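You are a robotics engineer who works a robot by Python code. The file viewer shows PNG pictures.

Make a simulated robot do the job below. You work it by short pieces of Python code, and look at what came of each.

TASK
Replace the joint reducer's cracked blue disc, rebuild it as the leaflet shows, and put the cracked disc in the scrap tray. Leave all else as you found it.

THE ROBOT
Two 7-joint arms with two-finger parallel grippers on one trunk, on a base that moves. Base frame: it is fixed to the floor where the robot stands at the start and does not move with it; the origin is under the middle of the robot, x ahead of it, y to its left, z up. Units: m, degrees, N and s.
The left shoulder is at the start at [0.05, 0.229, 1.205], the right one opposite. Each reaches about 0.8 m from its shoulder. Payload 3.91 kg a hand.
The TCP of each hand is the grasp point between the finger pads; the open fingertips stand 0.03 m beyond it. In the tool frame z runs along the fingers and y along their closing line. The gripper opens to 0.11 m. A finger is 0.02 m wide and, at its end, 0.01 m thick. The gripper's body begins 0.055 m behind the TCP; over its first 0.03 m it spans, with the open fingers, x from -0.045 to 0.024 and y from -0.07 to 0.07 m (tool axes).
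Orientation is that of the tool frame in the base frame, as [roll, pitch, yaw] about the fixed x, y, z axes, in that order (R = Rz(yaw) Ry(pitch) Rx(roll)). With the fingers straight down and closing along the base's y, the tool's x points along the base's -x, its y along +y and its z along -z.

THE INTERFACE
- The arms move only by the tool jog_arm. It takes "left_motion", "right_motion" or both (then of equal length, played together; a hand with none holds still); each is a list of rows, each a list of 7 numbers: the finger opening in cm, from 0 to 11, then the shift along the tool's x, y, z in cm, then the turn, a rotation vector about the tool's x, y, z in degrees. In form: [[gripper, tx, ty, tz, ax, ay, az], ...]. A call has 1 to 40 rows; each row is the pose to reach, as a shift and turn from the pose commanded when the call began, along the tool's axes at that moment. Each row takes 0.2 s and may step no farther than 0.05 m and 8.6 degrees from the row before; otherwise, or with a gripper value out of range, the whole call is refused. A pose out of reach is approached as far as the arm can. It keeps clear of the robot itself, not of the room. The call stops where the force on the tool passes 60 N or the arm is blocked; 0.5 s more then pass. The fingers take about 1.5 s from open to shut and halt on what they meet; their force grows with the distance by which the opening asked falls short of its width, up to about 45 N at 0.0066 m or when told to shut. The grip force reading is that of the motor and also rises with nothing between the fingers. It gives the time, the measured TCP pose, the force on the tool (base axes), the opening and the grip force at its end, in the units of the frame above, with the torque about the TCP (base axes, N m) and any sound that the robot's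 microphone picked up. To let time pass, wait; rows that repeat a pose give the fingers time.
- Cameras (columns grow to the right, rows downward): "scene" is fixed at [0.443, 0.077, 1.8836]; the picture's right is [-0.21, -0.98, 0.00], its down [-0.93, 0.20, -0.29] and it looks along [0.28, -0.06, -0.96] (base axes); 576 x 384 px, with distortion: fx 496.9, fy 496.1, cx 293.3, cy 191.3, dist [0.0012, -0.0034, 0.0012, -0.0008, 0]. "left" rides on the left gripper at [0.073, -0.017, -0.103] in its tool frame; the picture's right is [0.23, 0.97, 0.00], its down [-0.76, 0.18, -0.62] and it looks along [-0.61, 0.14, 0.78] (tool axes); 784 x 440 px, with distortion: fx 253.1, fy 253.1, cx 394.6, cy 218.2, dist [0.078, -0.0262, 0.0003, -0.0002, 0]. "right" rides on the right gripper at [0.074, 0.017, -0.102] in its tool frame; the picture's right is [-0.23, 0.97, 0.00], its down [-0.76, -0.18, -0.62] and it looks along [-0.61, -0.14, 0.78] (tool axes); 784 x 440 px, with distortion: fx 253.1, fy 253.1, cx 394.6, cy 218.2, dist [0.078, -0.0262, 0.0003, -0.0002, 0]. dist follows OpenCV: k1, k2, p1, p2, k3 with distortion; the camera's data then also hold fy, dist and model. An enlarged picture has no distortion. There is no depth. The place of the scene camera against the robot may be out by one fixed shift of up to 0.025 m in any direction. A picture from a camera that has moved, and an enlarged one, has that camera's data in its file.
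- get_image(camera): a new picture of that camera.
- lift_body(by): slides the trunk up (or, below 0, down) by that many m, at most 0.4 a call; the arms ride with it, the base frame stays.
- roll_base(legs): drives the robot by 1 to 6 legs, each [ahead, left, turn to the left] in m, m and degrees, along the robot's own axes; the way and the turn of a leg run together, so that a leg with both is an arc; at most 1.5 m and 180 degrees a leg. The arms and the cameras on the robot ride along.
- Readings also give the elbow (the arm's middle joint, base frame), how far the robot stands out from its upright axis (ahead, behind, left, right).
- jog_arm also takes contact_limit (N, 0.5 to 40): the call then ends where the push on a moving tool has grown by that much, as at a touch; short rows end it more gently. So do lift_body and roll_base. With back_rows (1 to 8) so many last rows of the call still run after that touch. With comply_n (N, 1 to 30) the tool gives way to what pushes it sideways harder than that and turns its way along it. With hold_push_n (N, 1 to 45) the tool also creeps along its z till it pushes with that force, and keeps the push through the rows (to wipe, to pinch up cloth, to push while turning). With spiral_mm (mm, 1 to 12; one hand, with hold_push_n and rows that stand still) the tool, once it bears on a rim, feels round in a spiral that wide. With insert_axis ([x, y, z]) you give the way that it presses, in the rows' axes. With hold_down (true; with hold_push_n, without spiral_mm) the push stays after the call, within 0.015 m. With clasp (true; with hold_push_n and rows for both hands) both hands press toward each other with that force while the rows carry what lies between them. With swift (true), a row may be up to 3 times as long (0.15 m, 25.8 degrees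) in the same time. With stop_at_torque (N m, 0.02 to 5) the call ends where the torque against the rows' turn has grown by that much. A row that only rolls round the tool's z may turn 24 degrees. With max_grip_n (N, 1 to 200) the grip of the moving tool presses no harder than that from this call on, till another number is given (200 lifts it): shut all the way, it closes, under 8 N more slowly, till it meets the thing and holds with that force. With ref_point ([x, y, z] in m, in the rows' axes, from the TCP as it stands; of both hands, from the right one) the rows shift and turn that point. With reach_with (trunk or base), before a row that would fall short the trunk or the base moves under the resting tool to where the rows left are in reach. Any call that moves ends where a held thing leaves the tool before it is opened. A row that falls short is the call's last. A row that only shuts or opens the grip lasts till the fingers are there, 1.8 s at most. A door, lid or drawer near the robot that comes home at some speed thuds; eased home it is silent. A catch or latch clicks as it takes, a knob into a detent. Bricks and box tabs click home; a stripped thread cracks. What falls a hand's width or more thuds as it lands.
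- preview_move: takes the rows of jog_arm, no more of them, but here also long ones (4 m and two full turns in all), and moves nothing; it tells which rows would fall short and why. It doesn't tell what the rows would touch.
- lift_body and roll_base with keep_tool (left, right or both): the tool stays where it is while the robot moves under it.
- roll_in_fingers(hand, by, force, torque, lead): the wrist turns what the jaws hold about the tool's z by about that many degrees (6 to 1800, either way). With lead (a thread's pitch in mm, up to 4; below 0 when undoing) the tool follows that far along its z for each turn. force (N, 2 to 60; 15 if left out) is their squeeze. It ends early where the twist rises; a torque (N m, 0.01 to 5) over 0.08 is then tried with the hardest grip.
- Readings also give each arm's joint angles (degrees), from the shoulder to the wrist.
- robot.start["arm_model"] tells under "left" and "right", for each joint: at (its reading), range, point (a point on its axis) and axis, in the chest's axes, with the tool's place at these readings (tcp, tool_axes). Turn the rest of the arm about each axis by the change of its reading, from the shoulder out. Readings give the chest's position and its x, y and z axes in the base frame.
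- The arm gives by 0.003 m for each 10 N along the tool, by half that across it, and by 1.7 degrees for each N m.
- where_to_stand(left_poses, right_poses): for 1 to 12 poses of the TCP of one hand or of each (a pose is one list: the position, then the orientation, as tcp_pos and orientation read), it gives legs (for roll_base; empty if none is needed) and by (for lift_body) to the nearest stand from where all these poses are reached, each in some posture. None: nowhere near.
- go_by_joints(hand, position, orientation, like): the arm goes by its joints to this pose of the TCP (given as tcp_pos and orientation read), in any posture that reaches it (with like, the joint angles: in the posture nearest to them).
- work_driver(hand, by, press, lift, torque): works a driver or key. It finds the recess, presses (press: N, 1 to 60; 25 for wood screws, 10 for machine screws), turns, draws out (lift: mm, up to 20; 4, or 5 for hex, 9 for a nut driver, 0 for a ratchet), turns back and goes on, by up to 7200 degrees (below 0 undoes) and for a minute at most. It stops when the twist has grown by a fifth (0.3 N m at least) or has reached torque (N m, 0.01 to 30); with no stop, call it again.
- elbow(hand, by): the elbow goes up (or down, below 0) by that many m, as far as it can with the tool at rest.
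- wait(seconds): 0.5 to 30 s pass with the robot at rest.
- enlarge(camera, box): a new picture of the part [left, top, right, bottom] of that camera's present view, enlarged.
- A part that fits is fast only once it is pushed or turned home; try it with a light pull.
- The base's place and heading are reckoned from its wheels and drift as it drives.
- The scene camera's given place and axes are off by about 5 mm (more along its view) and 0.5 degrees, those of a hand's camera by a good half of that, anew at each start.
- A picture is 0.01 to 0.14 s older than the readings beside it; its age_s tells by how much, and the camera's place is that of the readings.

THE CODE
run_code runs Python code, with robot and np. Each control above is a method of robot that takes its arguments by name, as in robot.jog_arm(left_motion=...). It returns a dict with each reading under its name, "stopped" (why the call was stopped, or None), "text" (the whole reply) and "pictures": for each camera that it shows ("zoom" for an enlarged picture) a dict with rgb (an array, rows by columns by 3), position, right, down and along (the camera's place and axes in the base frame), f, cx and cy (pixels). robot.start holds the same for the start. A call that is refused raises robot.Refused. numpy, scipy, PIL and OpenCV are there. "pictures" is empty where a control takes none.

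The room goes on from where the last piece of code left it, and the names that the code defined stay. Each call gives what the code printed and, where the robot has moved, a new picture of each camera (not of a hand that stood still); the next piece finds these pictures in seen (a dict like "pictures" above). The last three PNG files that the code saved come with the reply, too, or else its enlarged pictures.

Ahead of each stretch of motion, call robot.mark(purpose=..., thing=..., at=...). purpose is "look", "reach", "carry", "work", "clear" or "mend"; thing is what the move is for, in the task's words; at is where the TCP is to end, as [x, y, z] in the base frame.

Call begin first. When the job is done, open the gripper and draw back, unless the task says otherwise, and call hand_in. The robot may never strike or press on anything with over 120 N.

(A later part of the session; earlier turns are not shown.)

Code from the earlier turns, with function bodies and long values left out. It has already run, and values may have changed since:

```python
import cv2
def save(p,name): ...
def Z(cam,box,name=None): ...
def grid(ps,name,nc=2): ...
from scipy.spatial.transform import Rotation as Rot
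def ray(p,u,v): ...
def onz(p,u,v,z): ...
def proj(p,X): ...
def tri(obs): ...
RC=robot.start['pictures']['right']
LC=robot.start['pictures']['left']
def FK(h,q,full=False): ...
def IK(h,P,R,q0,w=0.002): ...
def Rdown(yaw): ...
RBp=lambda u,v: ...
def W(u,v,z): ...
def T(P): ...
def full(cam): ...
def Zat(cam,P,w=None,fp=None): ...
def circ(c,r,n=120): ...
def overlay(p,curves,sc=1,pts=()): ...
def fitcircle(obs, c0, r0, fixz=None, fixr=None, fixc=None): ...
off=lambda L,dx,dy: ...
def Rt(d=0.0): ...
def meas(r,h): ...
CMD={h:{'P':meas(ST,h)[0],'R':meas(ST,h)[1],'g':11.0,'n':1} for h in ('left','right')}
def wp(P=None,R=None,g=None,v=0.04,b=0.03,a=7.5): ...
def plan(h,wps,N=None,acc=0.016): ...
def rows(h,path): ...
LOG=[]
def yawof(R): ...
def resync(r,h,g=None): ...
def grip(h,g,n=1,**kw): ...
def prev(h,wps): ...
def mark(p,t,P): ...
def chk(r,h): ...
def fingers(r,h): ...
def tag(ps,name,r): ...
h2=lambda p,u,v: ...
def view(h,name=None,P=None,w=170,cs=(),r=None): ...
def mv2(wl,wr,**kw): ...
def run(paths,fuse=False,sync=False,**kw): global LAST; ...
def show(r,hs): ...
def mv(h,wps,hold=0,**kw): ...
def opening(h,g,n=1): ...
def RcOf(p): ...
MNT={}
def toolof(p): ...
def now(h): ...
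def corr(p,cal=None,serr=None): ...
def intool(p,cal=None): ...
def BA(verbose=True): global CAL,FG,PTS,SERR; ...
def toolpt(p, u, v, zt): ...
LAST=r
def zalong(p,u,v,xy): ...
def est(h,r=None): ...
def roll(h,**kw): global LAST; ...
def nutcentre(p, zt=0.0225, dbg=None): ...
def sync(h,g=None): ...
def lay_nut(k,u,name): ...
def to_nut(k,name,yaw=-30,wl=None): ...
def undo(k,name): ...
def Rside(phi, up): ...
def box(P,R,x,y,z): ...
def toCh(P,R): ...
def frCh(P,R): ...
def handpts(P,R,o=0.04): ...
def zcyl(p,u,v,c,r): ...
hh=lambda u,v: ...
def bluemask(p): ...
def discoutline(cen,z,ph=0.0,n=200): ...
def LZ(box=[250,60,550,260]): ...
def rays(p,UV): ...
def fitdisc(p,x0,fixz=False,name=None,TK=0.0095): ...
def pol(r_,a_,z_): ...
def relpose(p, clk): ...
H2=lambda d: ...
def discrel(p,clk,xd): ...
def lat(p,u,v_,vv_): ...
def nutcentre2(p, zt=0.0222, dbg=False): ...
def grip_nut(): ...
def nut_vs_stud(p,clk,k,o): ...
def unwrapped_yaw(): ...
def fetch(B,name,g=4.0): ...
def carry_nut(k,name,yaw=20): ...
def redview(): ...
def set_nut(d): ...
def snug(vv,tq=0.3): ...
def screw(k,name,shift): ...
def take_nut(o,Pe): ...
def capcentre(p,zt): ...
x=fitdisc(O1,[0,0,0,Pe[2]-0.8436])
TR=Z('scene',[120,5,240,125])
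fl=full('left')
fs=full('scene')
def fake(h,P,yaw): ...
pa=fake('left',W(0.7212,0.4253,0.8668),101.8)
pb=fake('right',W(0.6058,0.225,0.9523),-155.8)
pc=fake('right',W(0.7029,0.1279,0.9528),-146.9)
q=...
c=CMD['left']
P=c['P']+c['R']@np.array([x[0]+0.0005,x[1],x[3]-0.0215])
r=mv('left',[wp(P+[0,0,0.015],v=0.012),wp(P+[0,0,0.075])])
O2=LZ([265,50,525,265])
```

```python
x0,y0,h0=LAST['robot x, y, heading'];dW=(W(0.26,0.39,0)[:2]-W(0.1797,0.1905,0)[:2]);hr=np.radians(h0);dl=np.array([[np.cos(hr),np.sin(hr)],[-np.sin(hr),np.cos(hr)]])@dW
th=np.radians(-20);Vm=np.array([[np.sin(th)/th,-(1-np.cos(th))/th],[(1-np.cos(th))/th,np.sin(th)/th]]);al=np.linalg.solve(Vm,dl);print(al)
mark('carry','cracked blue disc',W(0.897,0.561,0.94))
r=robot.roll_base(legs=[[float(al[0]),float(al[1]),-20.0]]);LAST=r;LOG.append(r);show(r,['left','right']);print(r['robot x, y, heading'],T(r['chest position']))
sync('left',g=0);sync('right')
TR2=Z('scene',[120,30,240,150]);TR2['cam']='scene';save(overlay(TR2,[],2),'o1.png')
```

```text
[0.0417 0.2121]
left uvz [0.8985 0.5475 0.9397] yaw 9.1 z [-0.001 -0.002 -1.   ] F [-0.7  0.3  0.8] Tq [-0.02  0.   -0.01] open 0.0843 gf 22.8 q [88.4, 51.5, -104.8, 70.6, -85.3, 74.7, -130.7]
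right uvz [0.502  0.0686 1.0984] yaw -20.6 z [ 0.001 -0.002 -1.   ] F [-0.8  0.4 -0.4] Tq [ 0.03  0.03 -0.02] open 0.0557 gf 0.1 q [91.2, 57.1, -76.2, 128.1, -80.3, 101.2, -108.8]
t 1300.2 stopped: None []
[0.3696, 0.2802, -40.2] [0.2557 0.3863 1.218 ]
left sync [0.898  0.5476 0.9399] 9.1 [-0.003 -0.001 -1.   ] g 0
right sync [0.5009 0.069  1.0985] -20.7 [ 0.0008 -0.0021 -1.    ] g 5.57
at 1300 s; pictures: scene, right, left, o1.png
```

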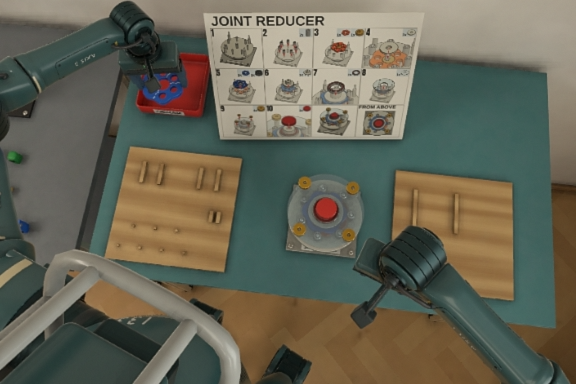

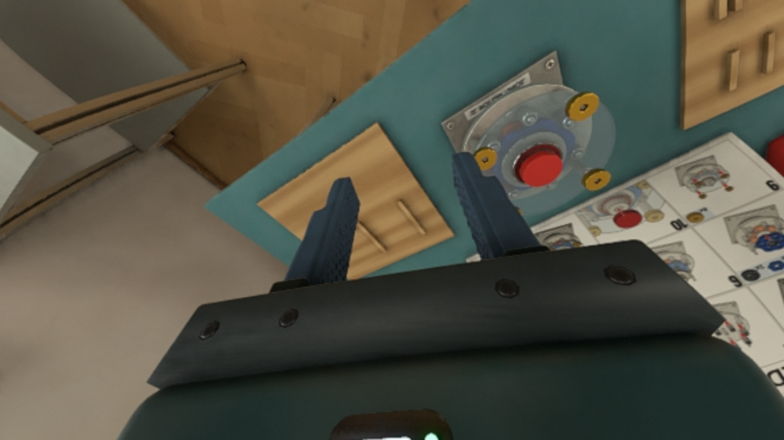

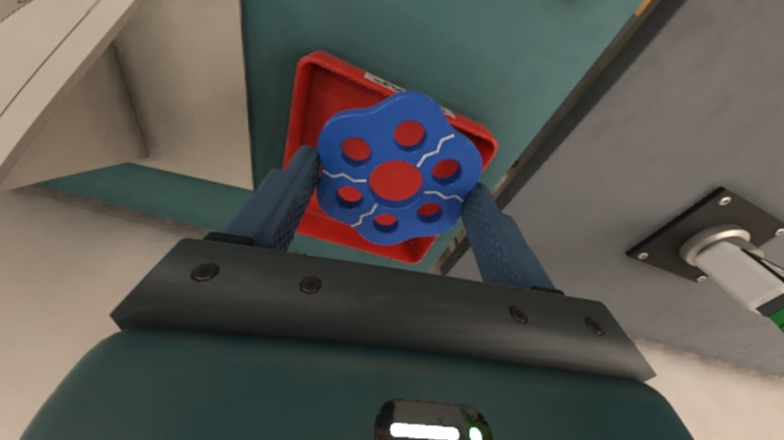

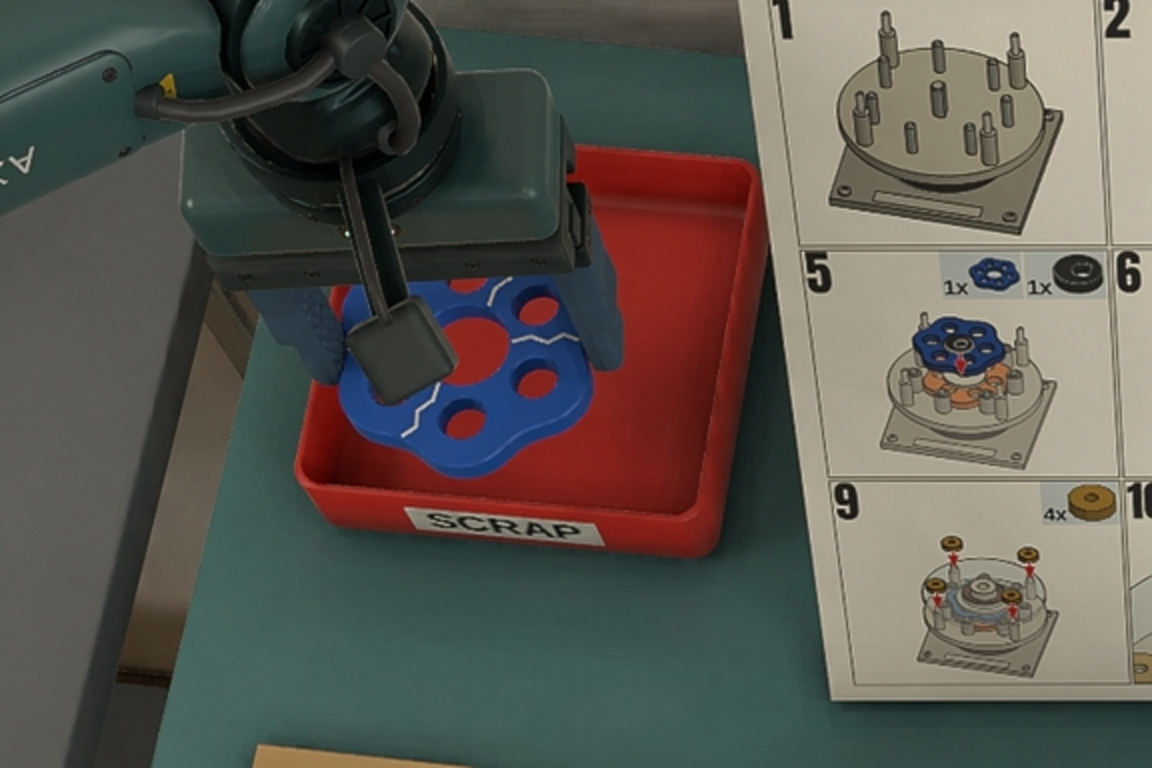

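```python
print(CMD['left'], T(CMD['left']['P']))
pl=full('left'); ps=full('scene')
```

```text
{'P': array([1.0273, 0.2254, 0.9399]), 'R': array([[-0.9852,  0.1714, -0.0032],
       [ 0.1714,  0.9852,  0.    ],
       [ 0.0032, -0.0005, -1.    ]]), 'g': 0, 'n': 3} [0.898  0.5476 0.9399]
at 1300 s; pictures: none, as the robot has not moved
```

```python
def rect(u0,u1,v0,v1,z,n=40):
    pts=[]
    for a in np.linspace(0,1,n):
        pts+= [W(u0+(u1-u0)*a,v0,z),W(u0+(u1-u0)*a,v1,z),W(u0,v0+(v1-v0)*a,z),W(u1,v0+(v1-v0)*a,z)]
    return np.array(pts)
pl=dict(pl);pl['cam']='left';ps=dict(ps);ps['cam']='scene'
plc=corr(pl)
print(pl.keys())
save(overlay(plc,[rect(0.869,1.019,0.486,0.635,0.851)],sc=2),'a.png')
save({'rgb':cv2.resize(pl['rgb'],None,fx=2,fy=2,interpolation=cv2.INTER_CUBIC)},'b.png')
save({'rgb':cv2.resize(ps['rgb'],None,fx=2,fy=2,interpolation=cv2.INTER_CUBIC)},'c.png')
for px in [(303,55),(497,140),(418,262)]:
    print(px,T(onz(plc,*px,0.851)))
```

```text
dict_keys(['position', 'right', 'down', 'along', 'f', 'cx', 'cy', 'fy', 'dist', 'model', 'age_s', 'rgb', 'cam'])
(303, 55) [0.8703 0.4746 0.851 ]
(497, 140) [0.8683 0.6191 0.851 ]
(418, 262) [1.0151 0.624  0.851 ]
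at 1300 s; pictures: a.png, b.png, c.png
```

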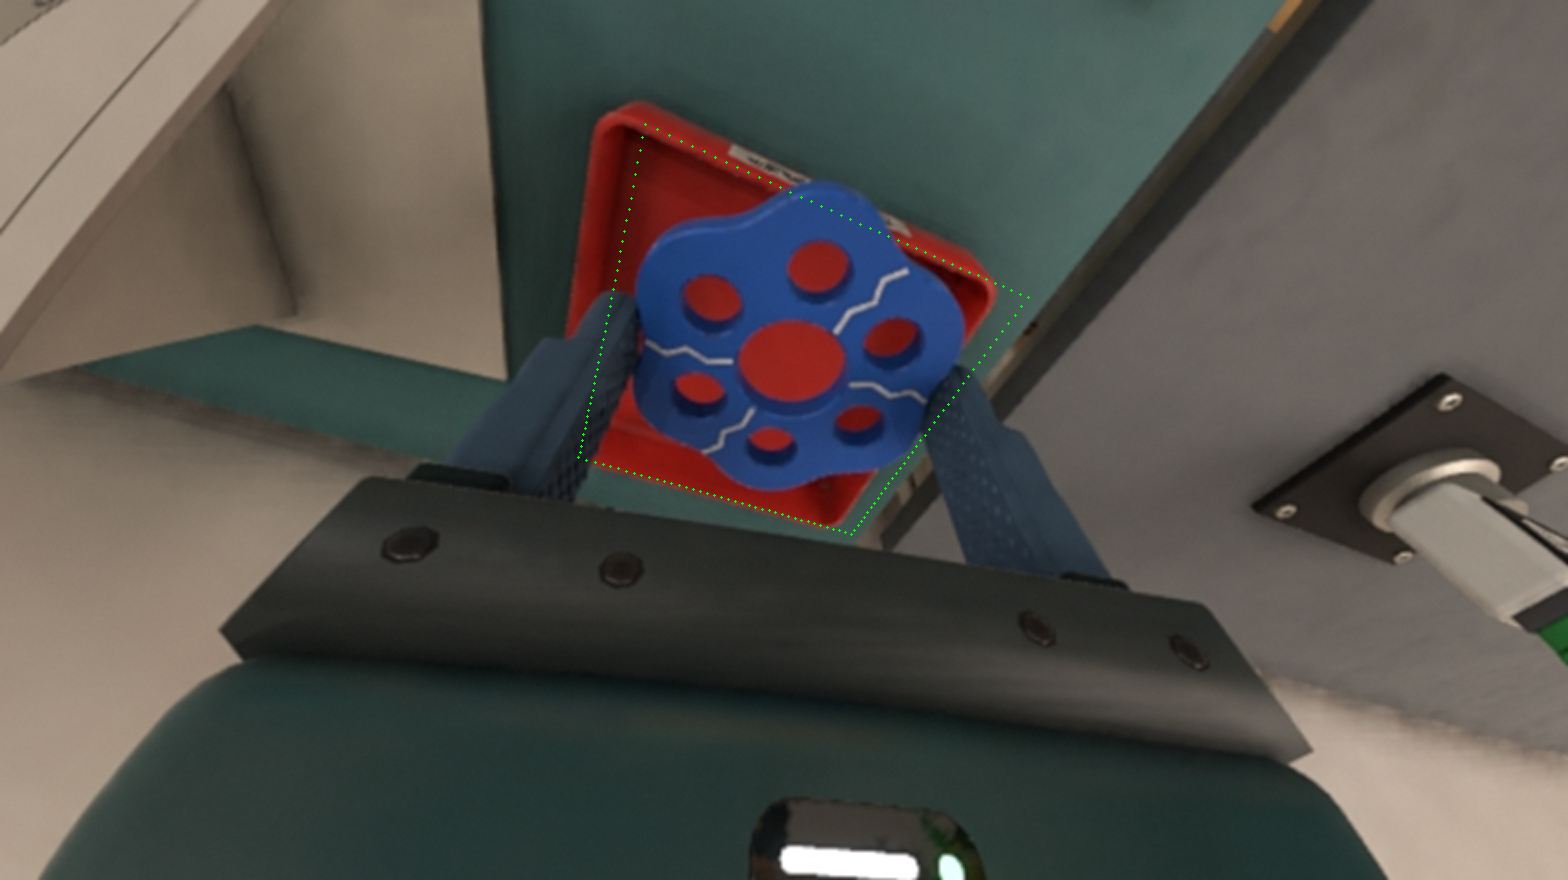

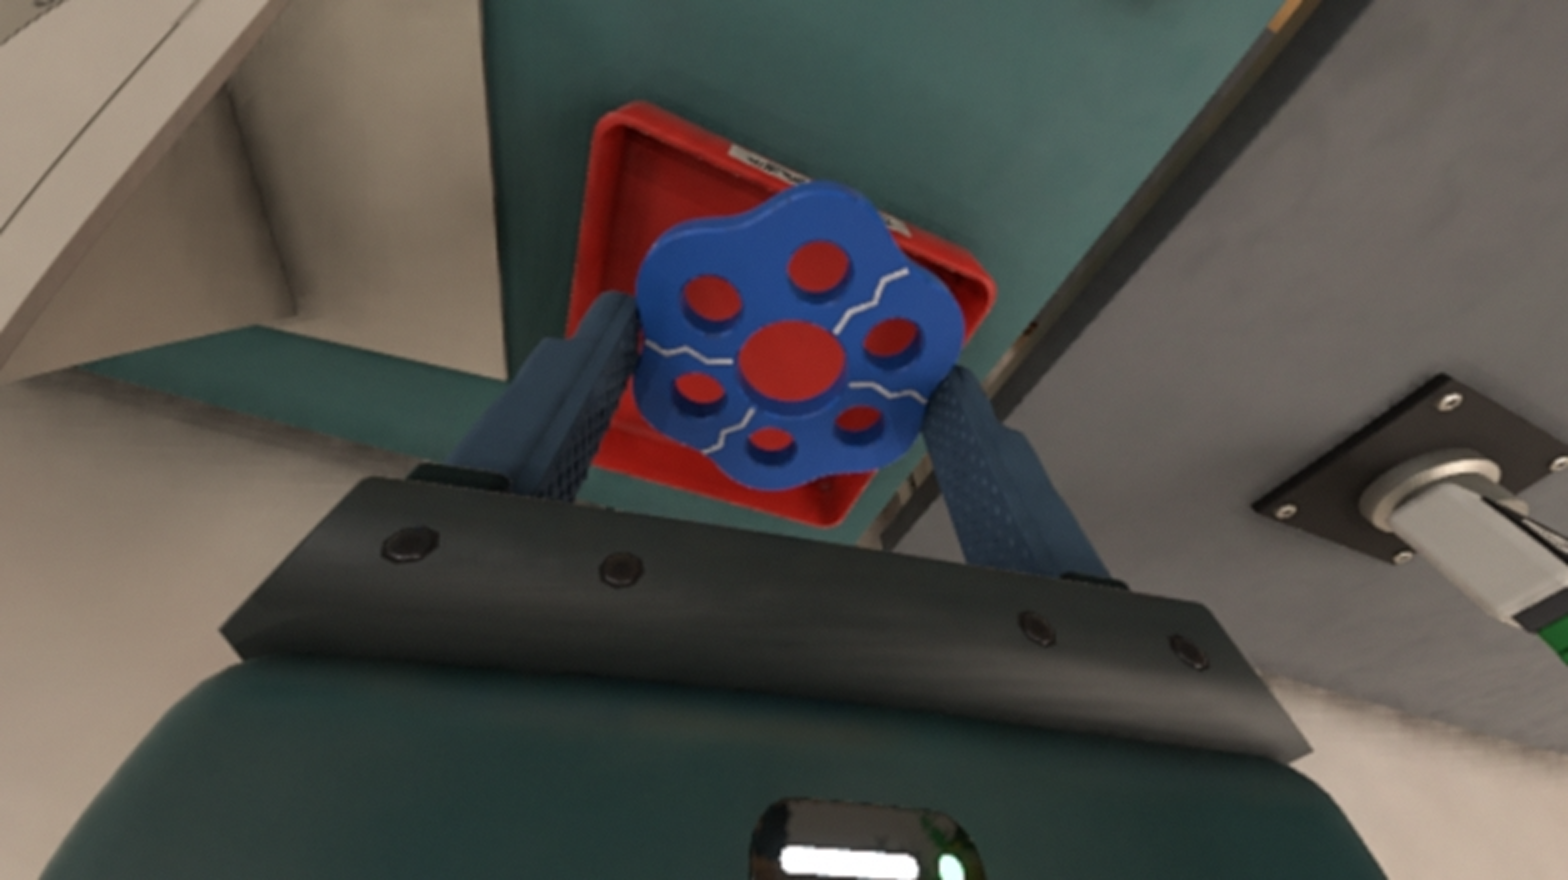

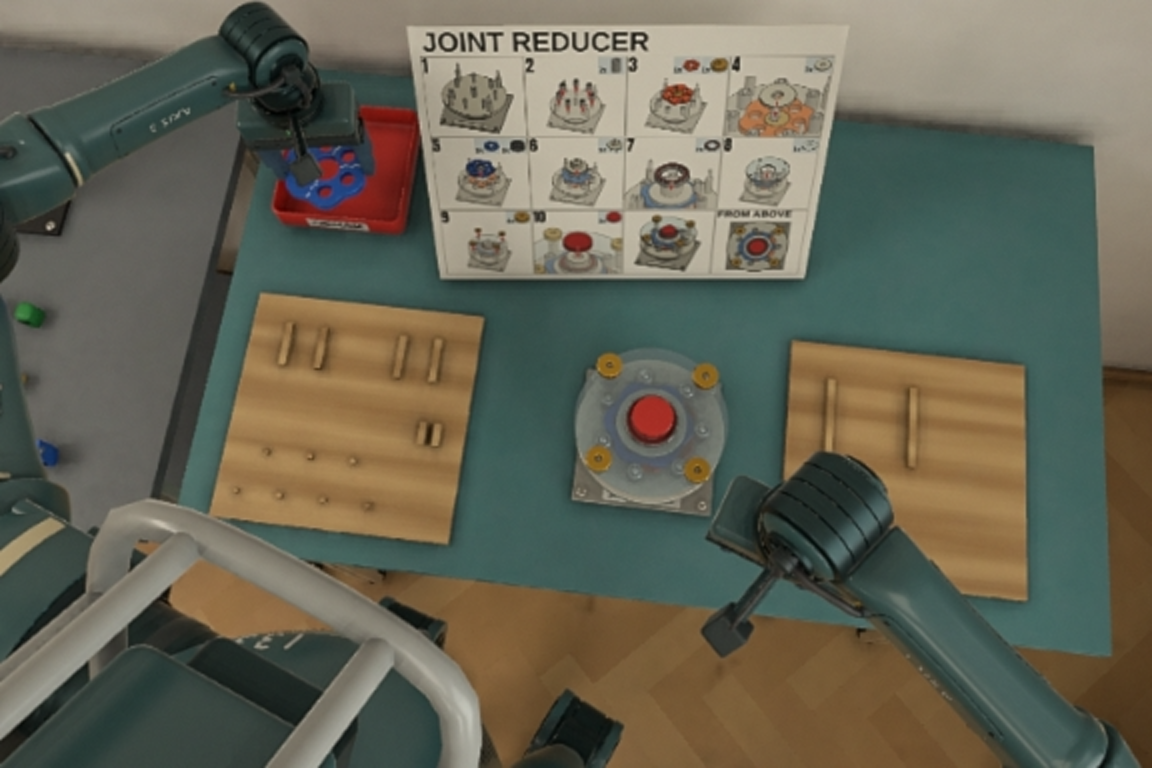

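```python
save(overlay(plc,[rect(0.867,1.017,0.473,0.623,0.851)],sc=2),'a.png')
Pt=W(0.941,0.548,0.868)
pp=plan('left',[wp(W(0.941,0.548,0.915),Rt(22),v=0.02,b=0.015),wp(Pt,Rt(22),v=0.015)])
print(len(pp));
for x in pp: print(T(x[0]).round(4),x[2])
print(robot.preview_move(left_motion=rows('left',pp+[(W(0.941,0.548,0.85),Rt(22),0)]))['text'])
```

```text
7
[0.9049 0.5476 0.9359] 0
[0.9199 0.5478 0.9272] 0
[0.9346 0.5479 0.9174] 0
[0.9404 0.548  0.9061] 0
[0.941  0.548  0.8919] 0
[0.941  0.548  0.8777] 0
[0.941 0.548 0.868] 0
every row is in reach
at 1300 s; pictures: scene, a.png
```

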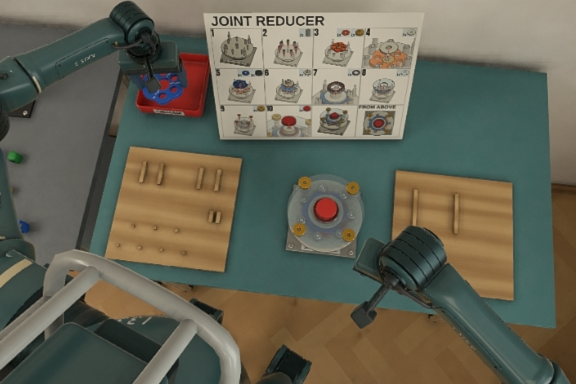

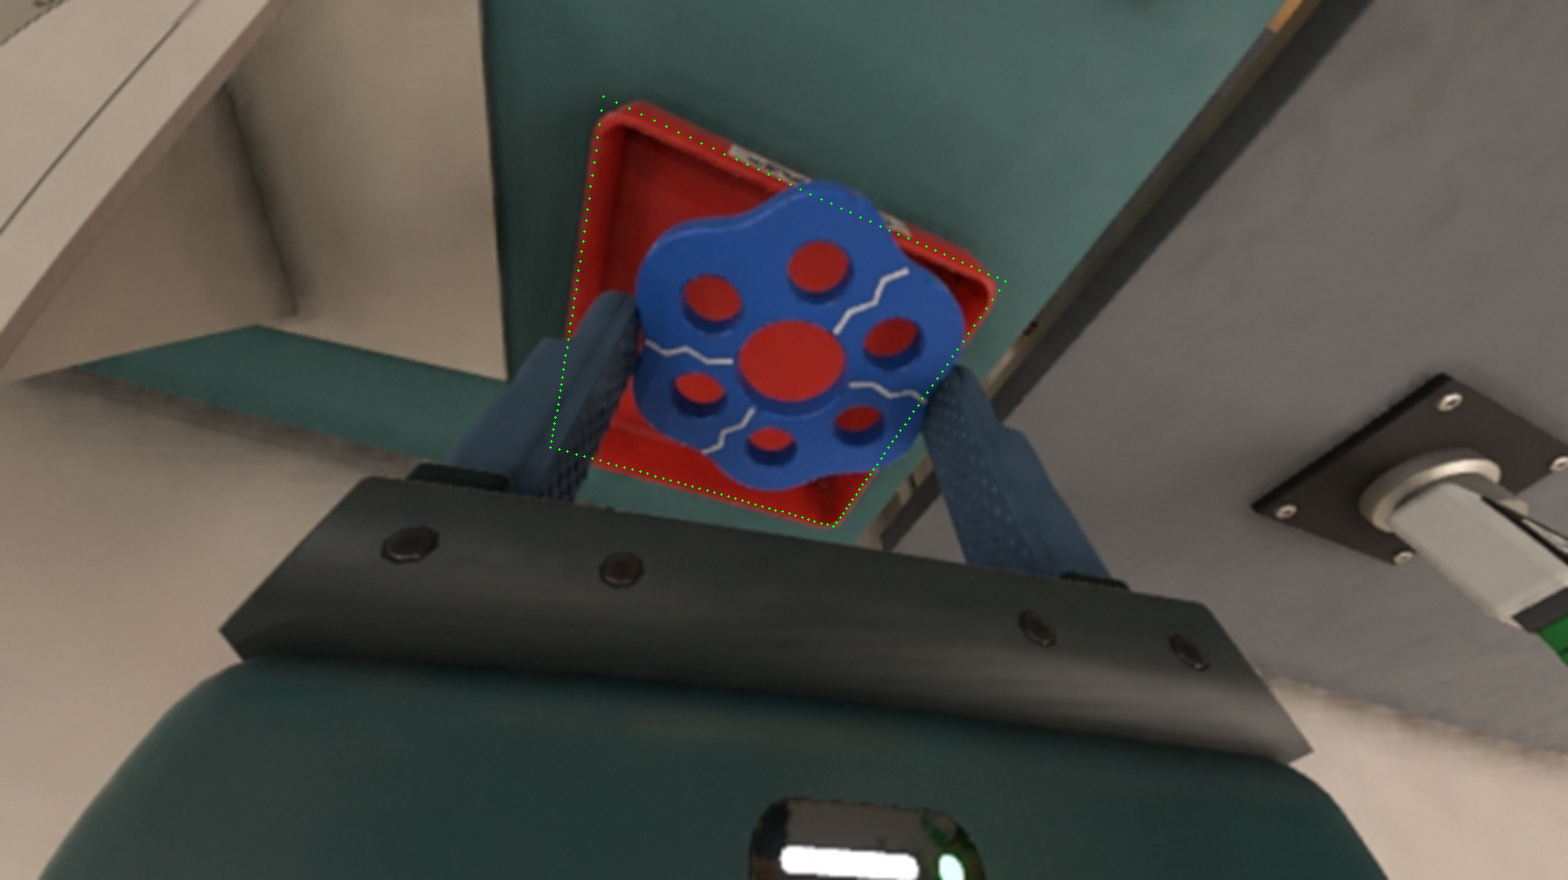

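```python
mark('carry','cracked blue disc to the scrap tray',W(0.941,0.548,0.854))
r=mv('left',[wp(W(0.941,0.548,0.915),Rt(22),v=0.02,b=0.015),wp(W(0.941,0.548,0.888),Rt(22),v=0.015)])
if not r['stopped']:
    r=mv('left',[wp(W(0.941,0.548,0.862),Rt(22),v=0.005,b=0.0),wp(W(0.941,0.548,0.849),Rt(22),v=0.002)],contact_limit=3)
print(r['text'])
print(T(meas(r,'left')[0]))
```

```text
left err mm [ 0.2 -0.2 -1.7] deg [-0.22  0.02 -0.1 ]
left uvz [0.9412 0.5478 0.8863] yaw 21.9 z [-0.    -0.004 -1.   ] F [-0.5 -0.7 -0.4] Tq [-0.03  0.01  0.01] open 0.0843 gf 22.7 q [80.4, 40.6, -103.2, 48.0, -82.2, 70.7, -129.7]
t 1301.7 stopped: None []
left cmd after stop [0.941  0.548  0.8553]
left err mm [0.4 0.2 0. ] deg [-0.  -0.  -0.1]
left uvz [0.9414 0.5482 0.8553] yaw 21.9 z [ 0. -0. -1.] F [-0.2  0.6 -0.3] Tq [-0.01  0.01  0.01] open 0.0843 gf 22.5 q [76.5, 38.0, -102.7, 43.3, -81.8, 67.8, -131.8]
t 1304.6 stopped: stopped in row 12 (left hand): the force on the tool changed by as much as was asked; the commanded pose now lies on the row's line, as far along as the tool got []
t: 1304.6
left_tcp_pos: [1.0686, 0.2118, 0.8553]
left_orientation: [-180.0, 0.0, -177.1]
left_contact_force: [0.0, 0.6, -0.3]
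left_wrist_torque: [-0.01, 0.01, 0.01]
left_opening: 0.0843
left_grip_force: 22.5
left_joint angles: [76.5, 38.0, -102.7, 43.3, -81.8, 67.8, -131.8]
left_elbow: [0.8613, 0.3942, 1.1556]
right_tcp_pos: [0.4971, -0.0986, 1.0982]
right_orientation: [-180.0, 0.0, 140.3]
right_contact_force: [-1.1, 0.4, -0.3]
right_wrist_torque: [-0.03, -0.01, -0.03]
right_opening: 0.0557
right_grip_force: 0.0
right_joint angles: [91.1, 57.1, -76.2, 128.1, -80.3, 101.2, -108.8]
right_elbow: [0.235, -0.233, 1.2277]
left joints allow a turn about the tool's z of: [40.0, -300.0]
trunk travel left (down, up): [-0.439, 0.064]
robot x, y, heading: [0.3698, 0.2803, -40.2]
stands out: [0.634, 0.295, 0.468, 0.542]
chest position: [0.3677, 0.2819, 1.218]
chest axes: [[0.7601, -0.6498, 0.0], [0.6498, 0.7601, 0.0001], [-0.0001, 0.0, 1.0]]
stopped in row 12 (left hand): the force on the tool changed by as much as was asked; the commanded pose now lies on the row's line, as far along as the tool got
[0.9414 0.5482 0.8553]
at 1305 s; pictures: scene, left
```

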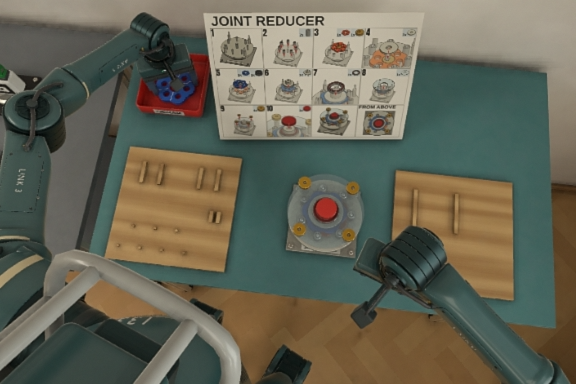

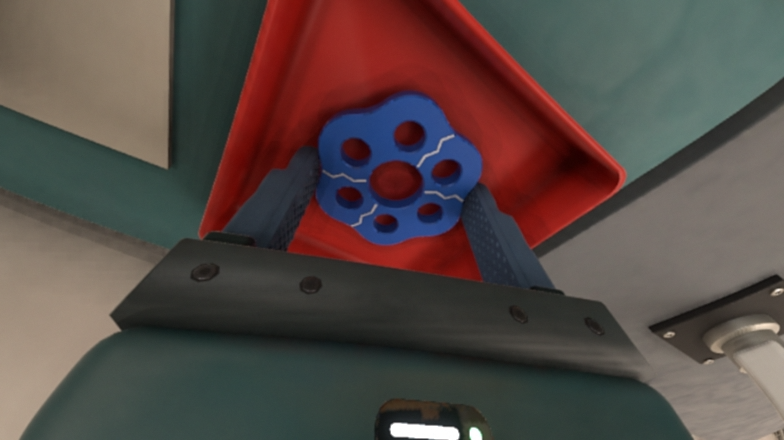

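```python
Pend=W(0.79,0.575,1.04)
mark('clear','cracked blue disc in the scrap tray',Pend)
r=run({'left':opening('left',9.5)})
print(r['left_opening'])
if r['left_opening']>0.091 and not r['stopped']:
    P0=CMD['left']['P'].copy()
    r=mv('left',[wp(P0+np.array([0,0,0.075]),Rt(22),v=0.02,b=0.025),wp(Pend,Rt(10),v=0.04)])
```

```text
left err mm [ 0.3  1.5 -1.8] deg [ 0.09  0.04 -0.1 ]
left uvz [0.9413 0.5495 0.8535] yaw 21.9 z [-0.001  0.002 -1.   ] F [-0.6 -0.1  0.6] Tq [0.01 0.01 0.02] open 0.0951 gf 0.0 q [76.5, 38.2, -102.7, 43.4, -81.8, 67.8, -131.8]
t 1305.1 stopped: None []
0.0951
left err mm [ 2.8  0.7 -3.1] deg [-0.08 -0.12 -0.1 ]
left uvz [0.7928 0.5757 1.0369] yaw 9.9 z [ 0.002 -0.001 -1.   ] F [-0.1 -0.7 -0.4] Tq [ 0.04 -0.02 -0.03] open 0.0951 gf 0.0 q [98.9, 71.7, -99.1, 104.5, -87.5, 88.5, -116.0]
t 1307.8 stopped: None []
at 1308 s; pictures: scene, left
```

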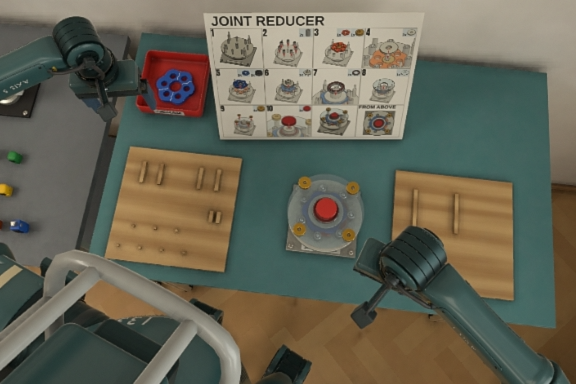

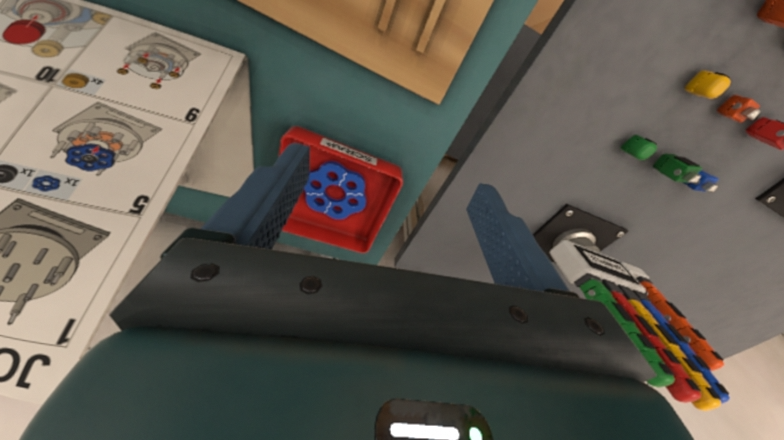

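```python
z1=robot.enlarge(camera='scene',box=[270,160,385,270])['pictures']['zoom']
z2=robot.enlarge(camera='scene',box=[200,10,428,145])['pictures']['zoom']
ps=full('scene')
s0=robot.start['pictures']['scene']['rgb']
save(z1,'a.png');save(z2,'b.png')
save({'rgb':cv2.resize(np.hstack([s0,ps['rgb']]),None,fx=1.5,fy=1.5,interpolation=cv2.INTER_CUBIC)},'c.png')
```

```text
at 1308 s; pictures: a.png, b.png, c.png
```

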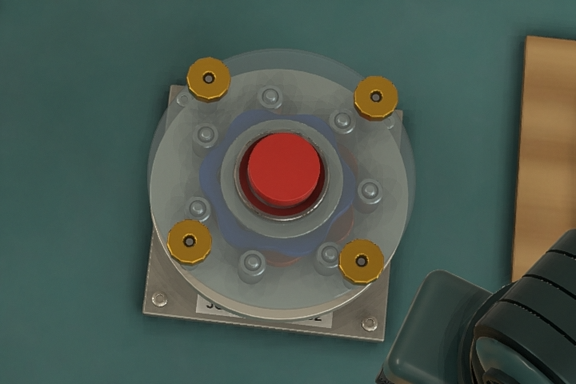

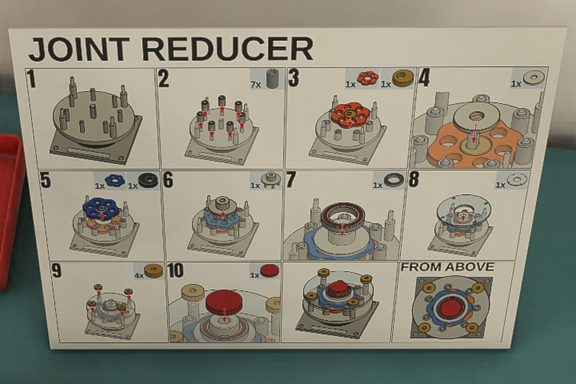

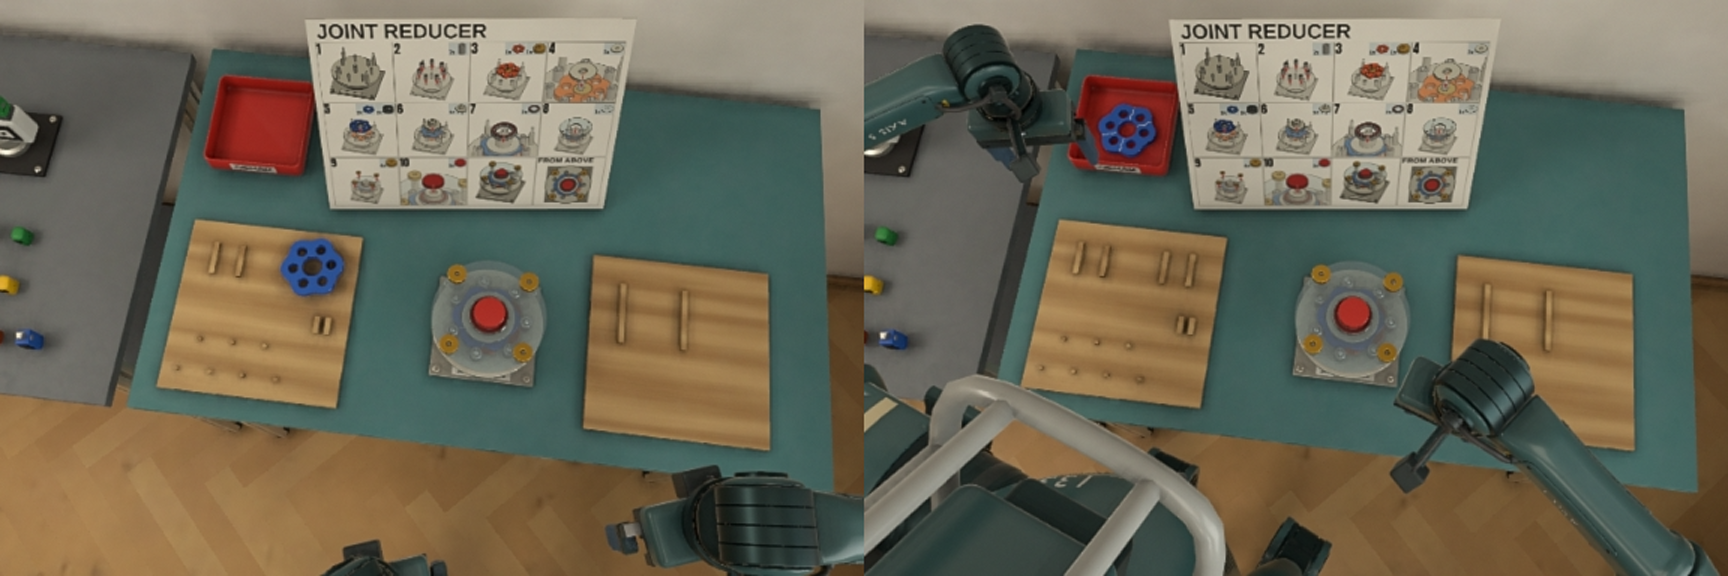

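Request:
hand_in()

```text
Handed in.
```

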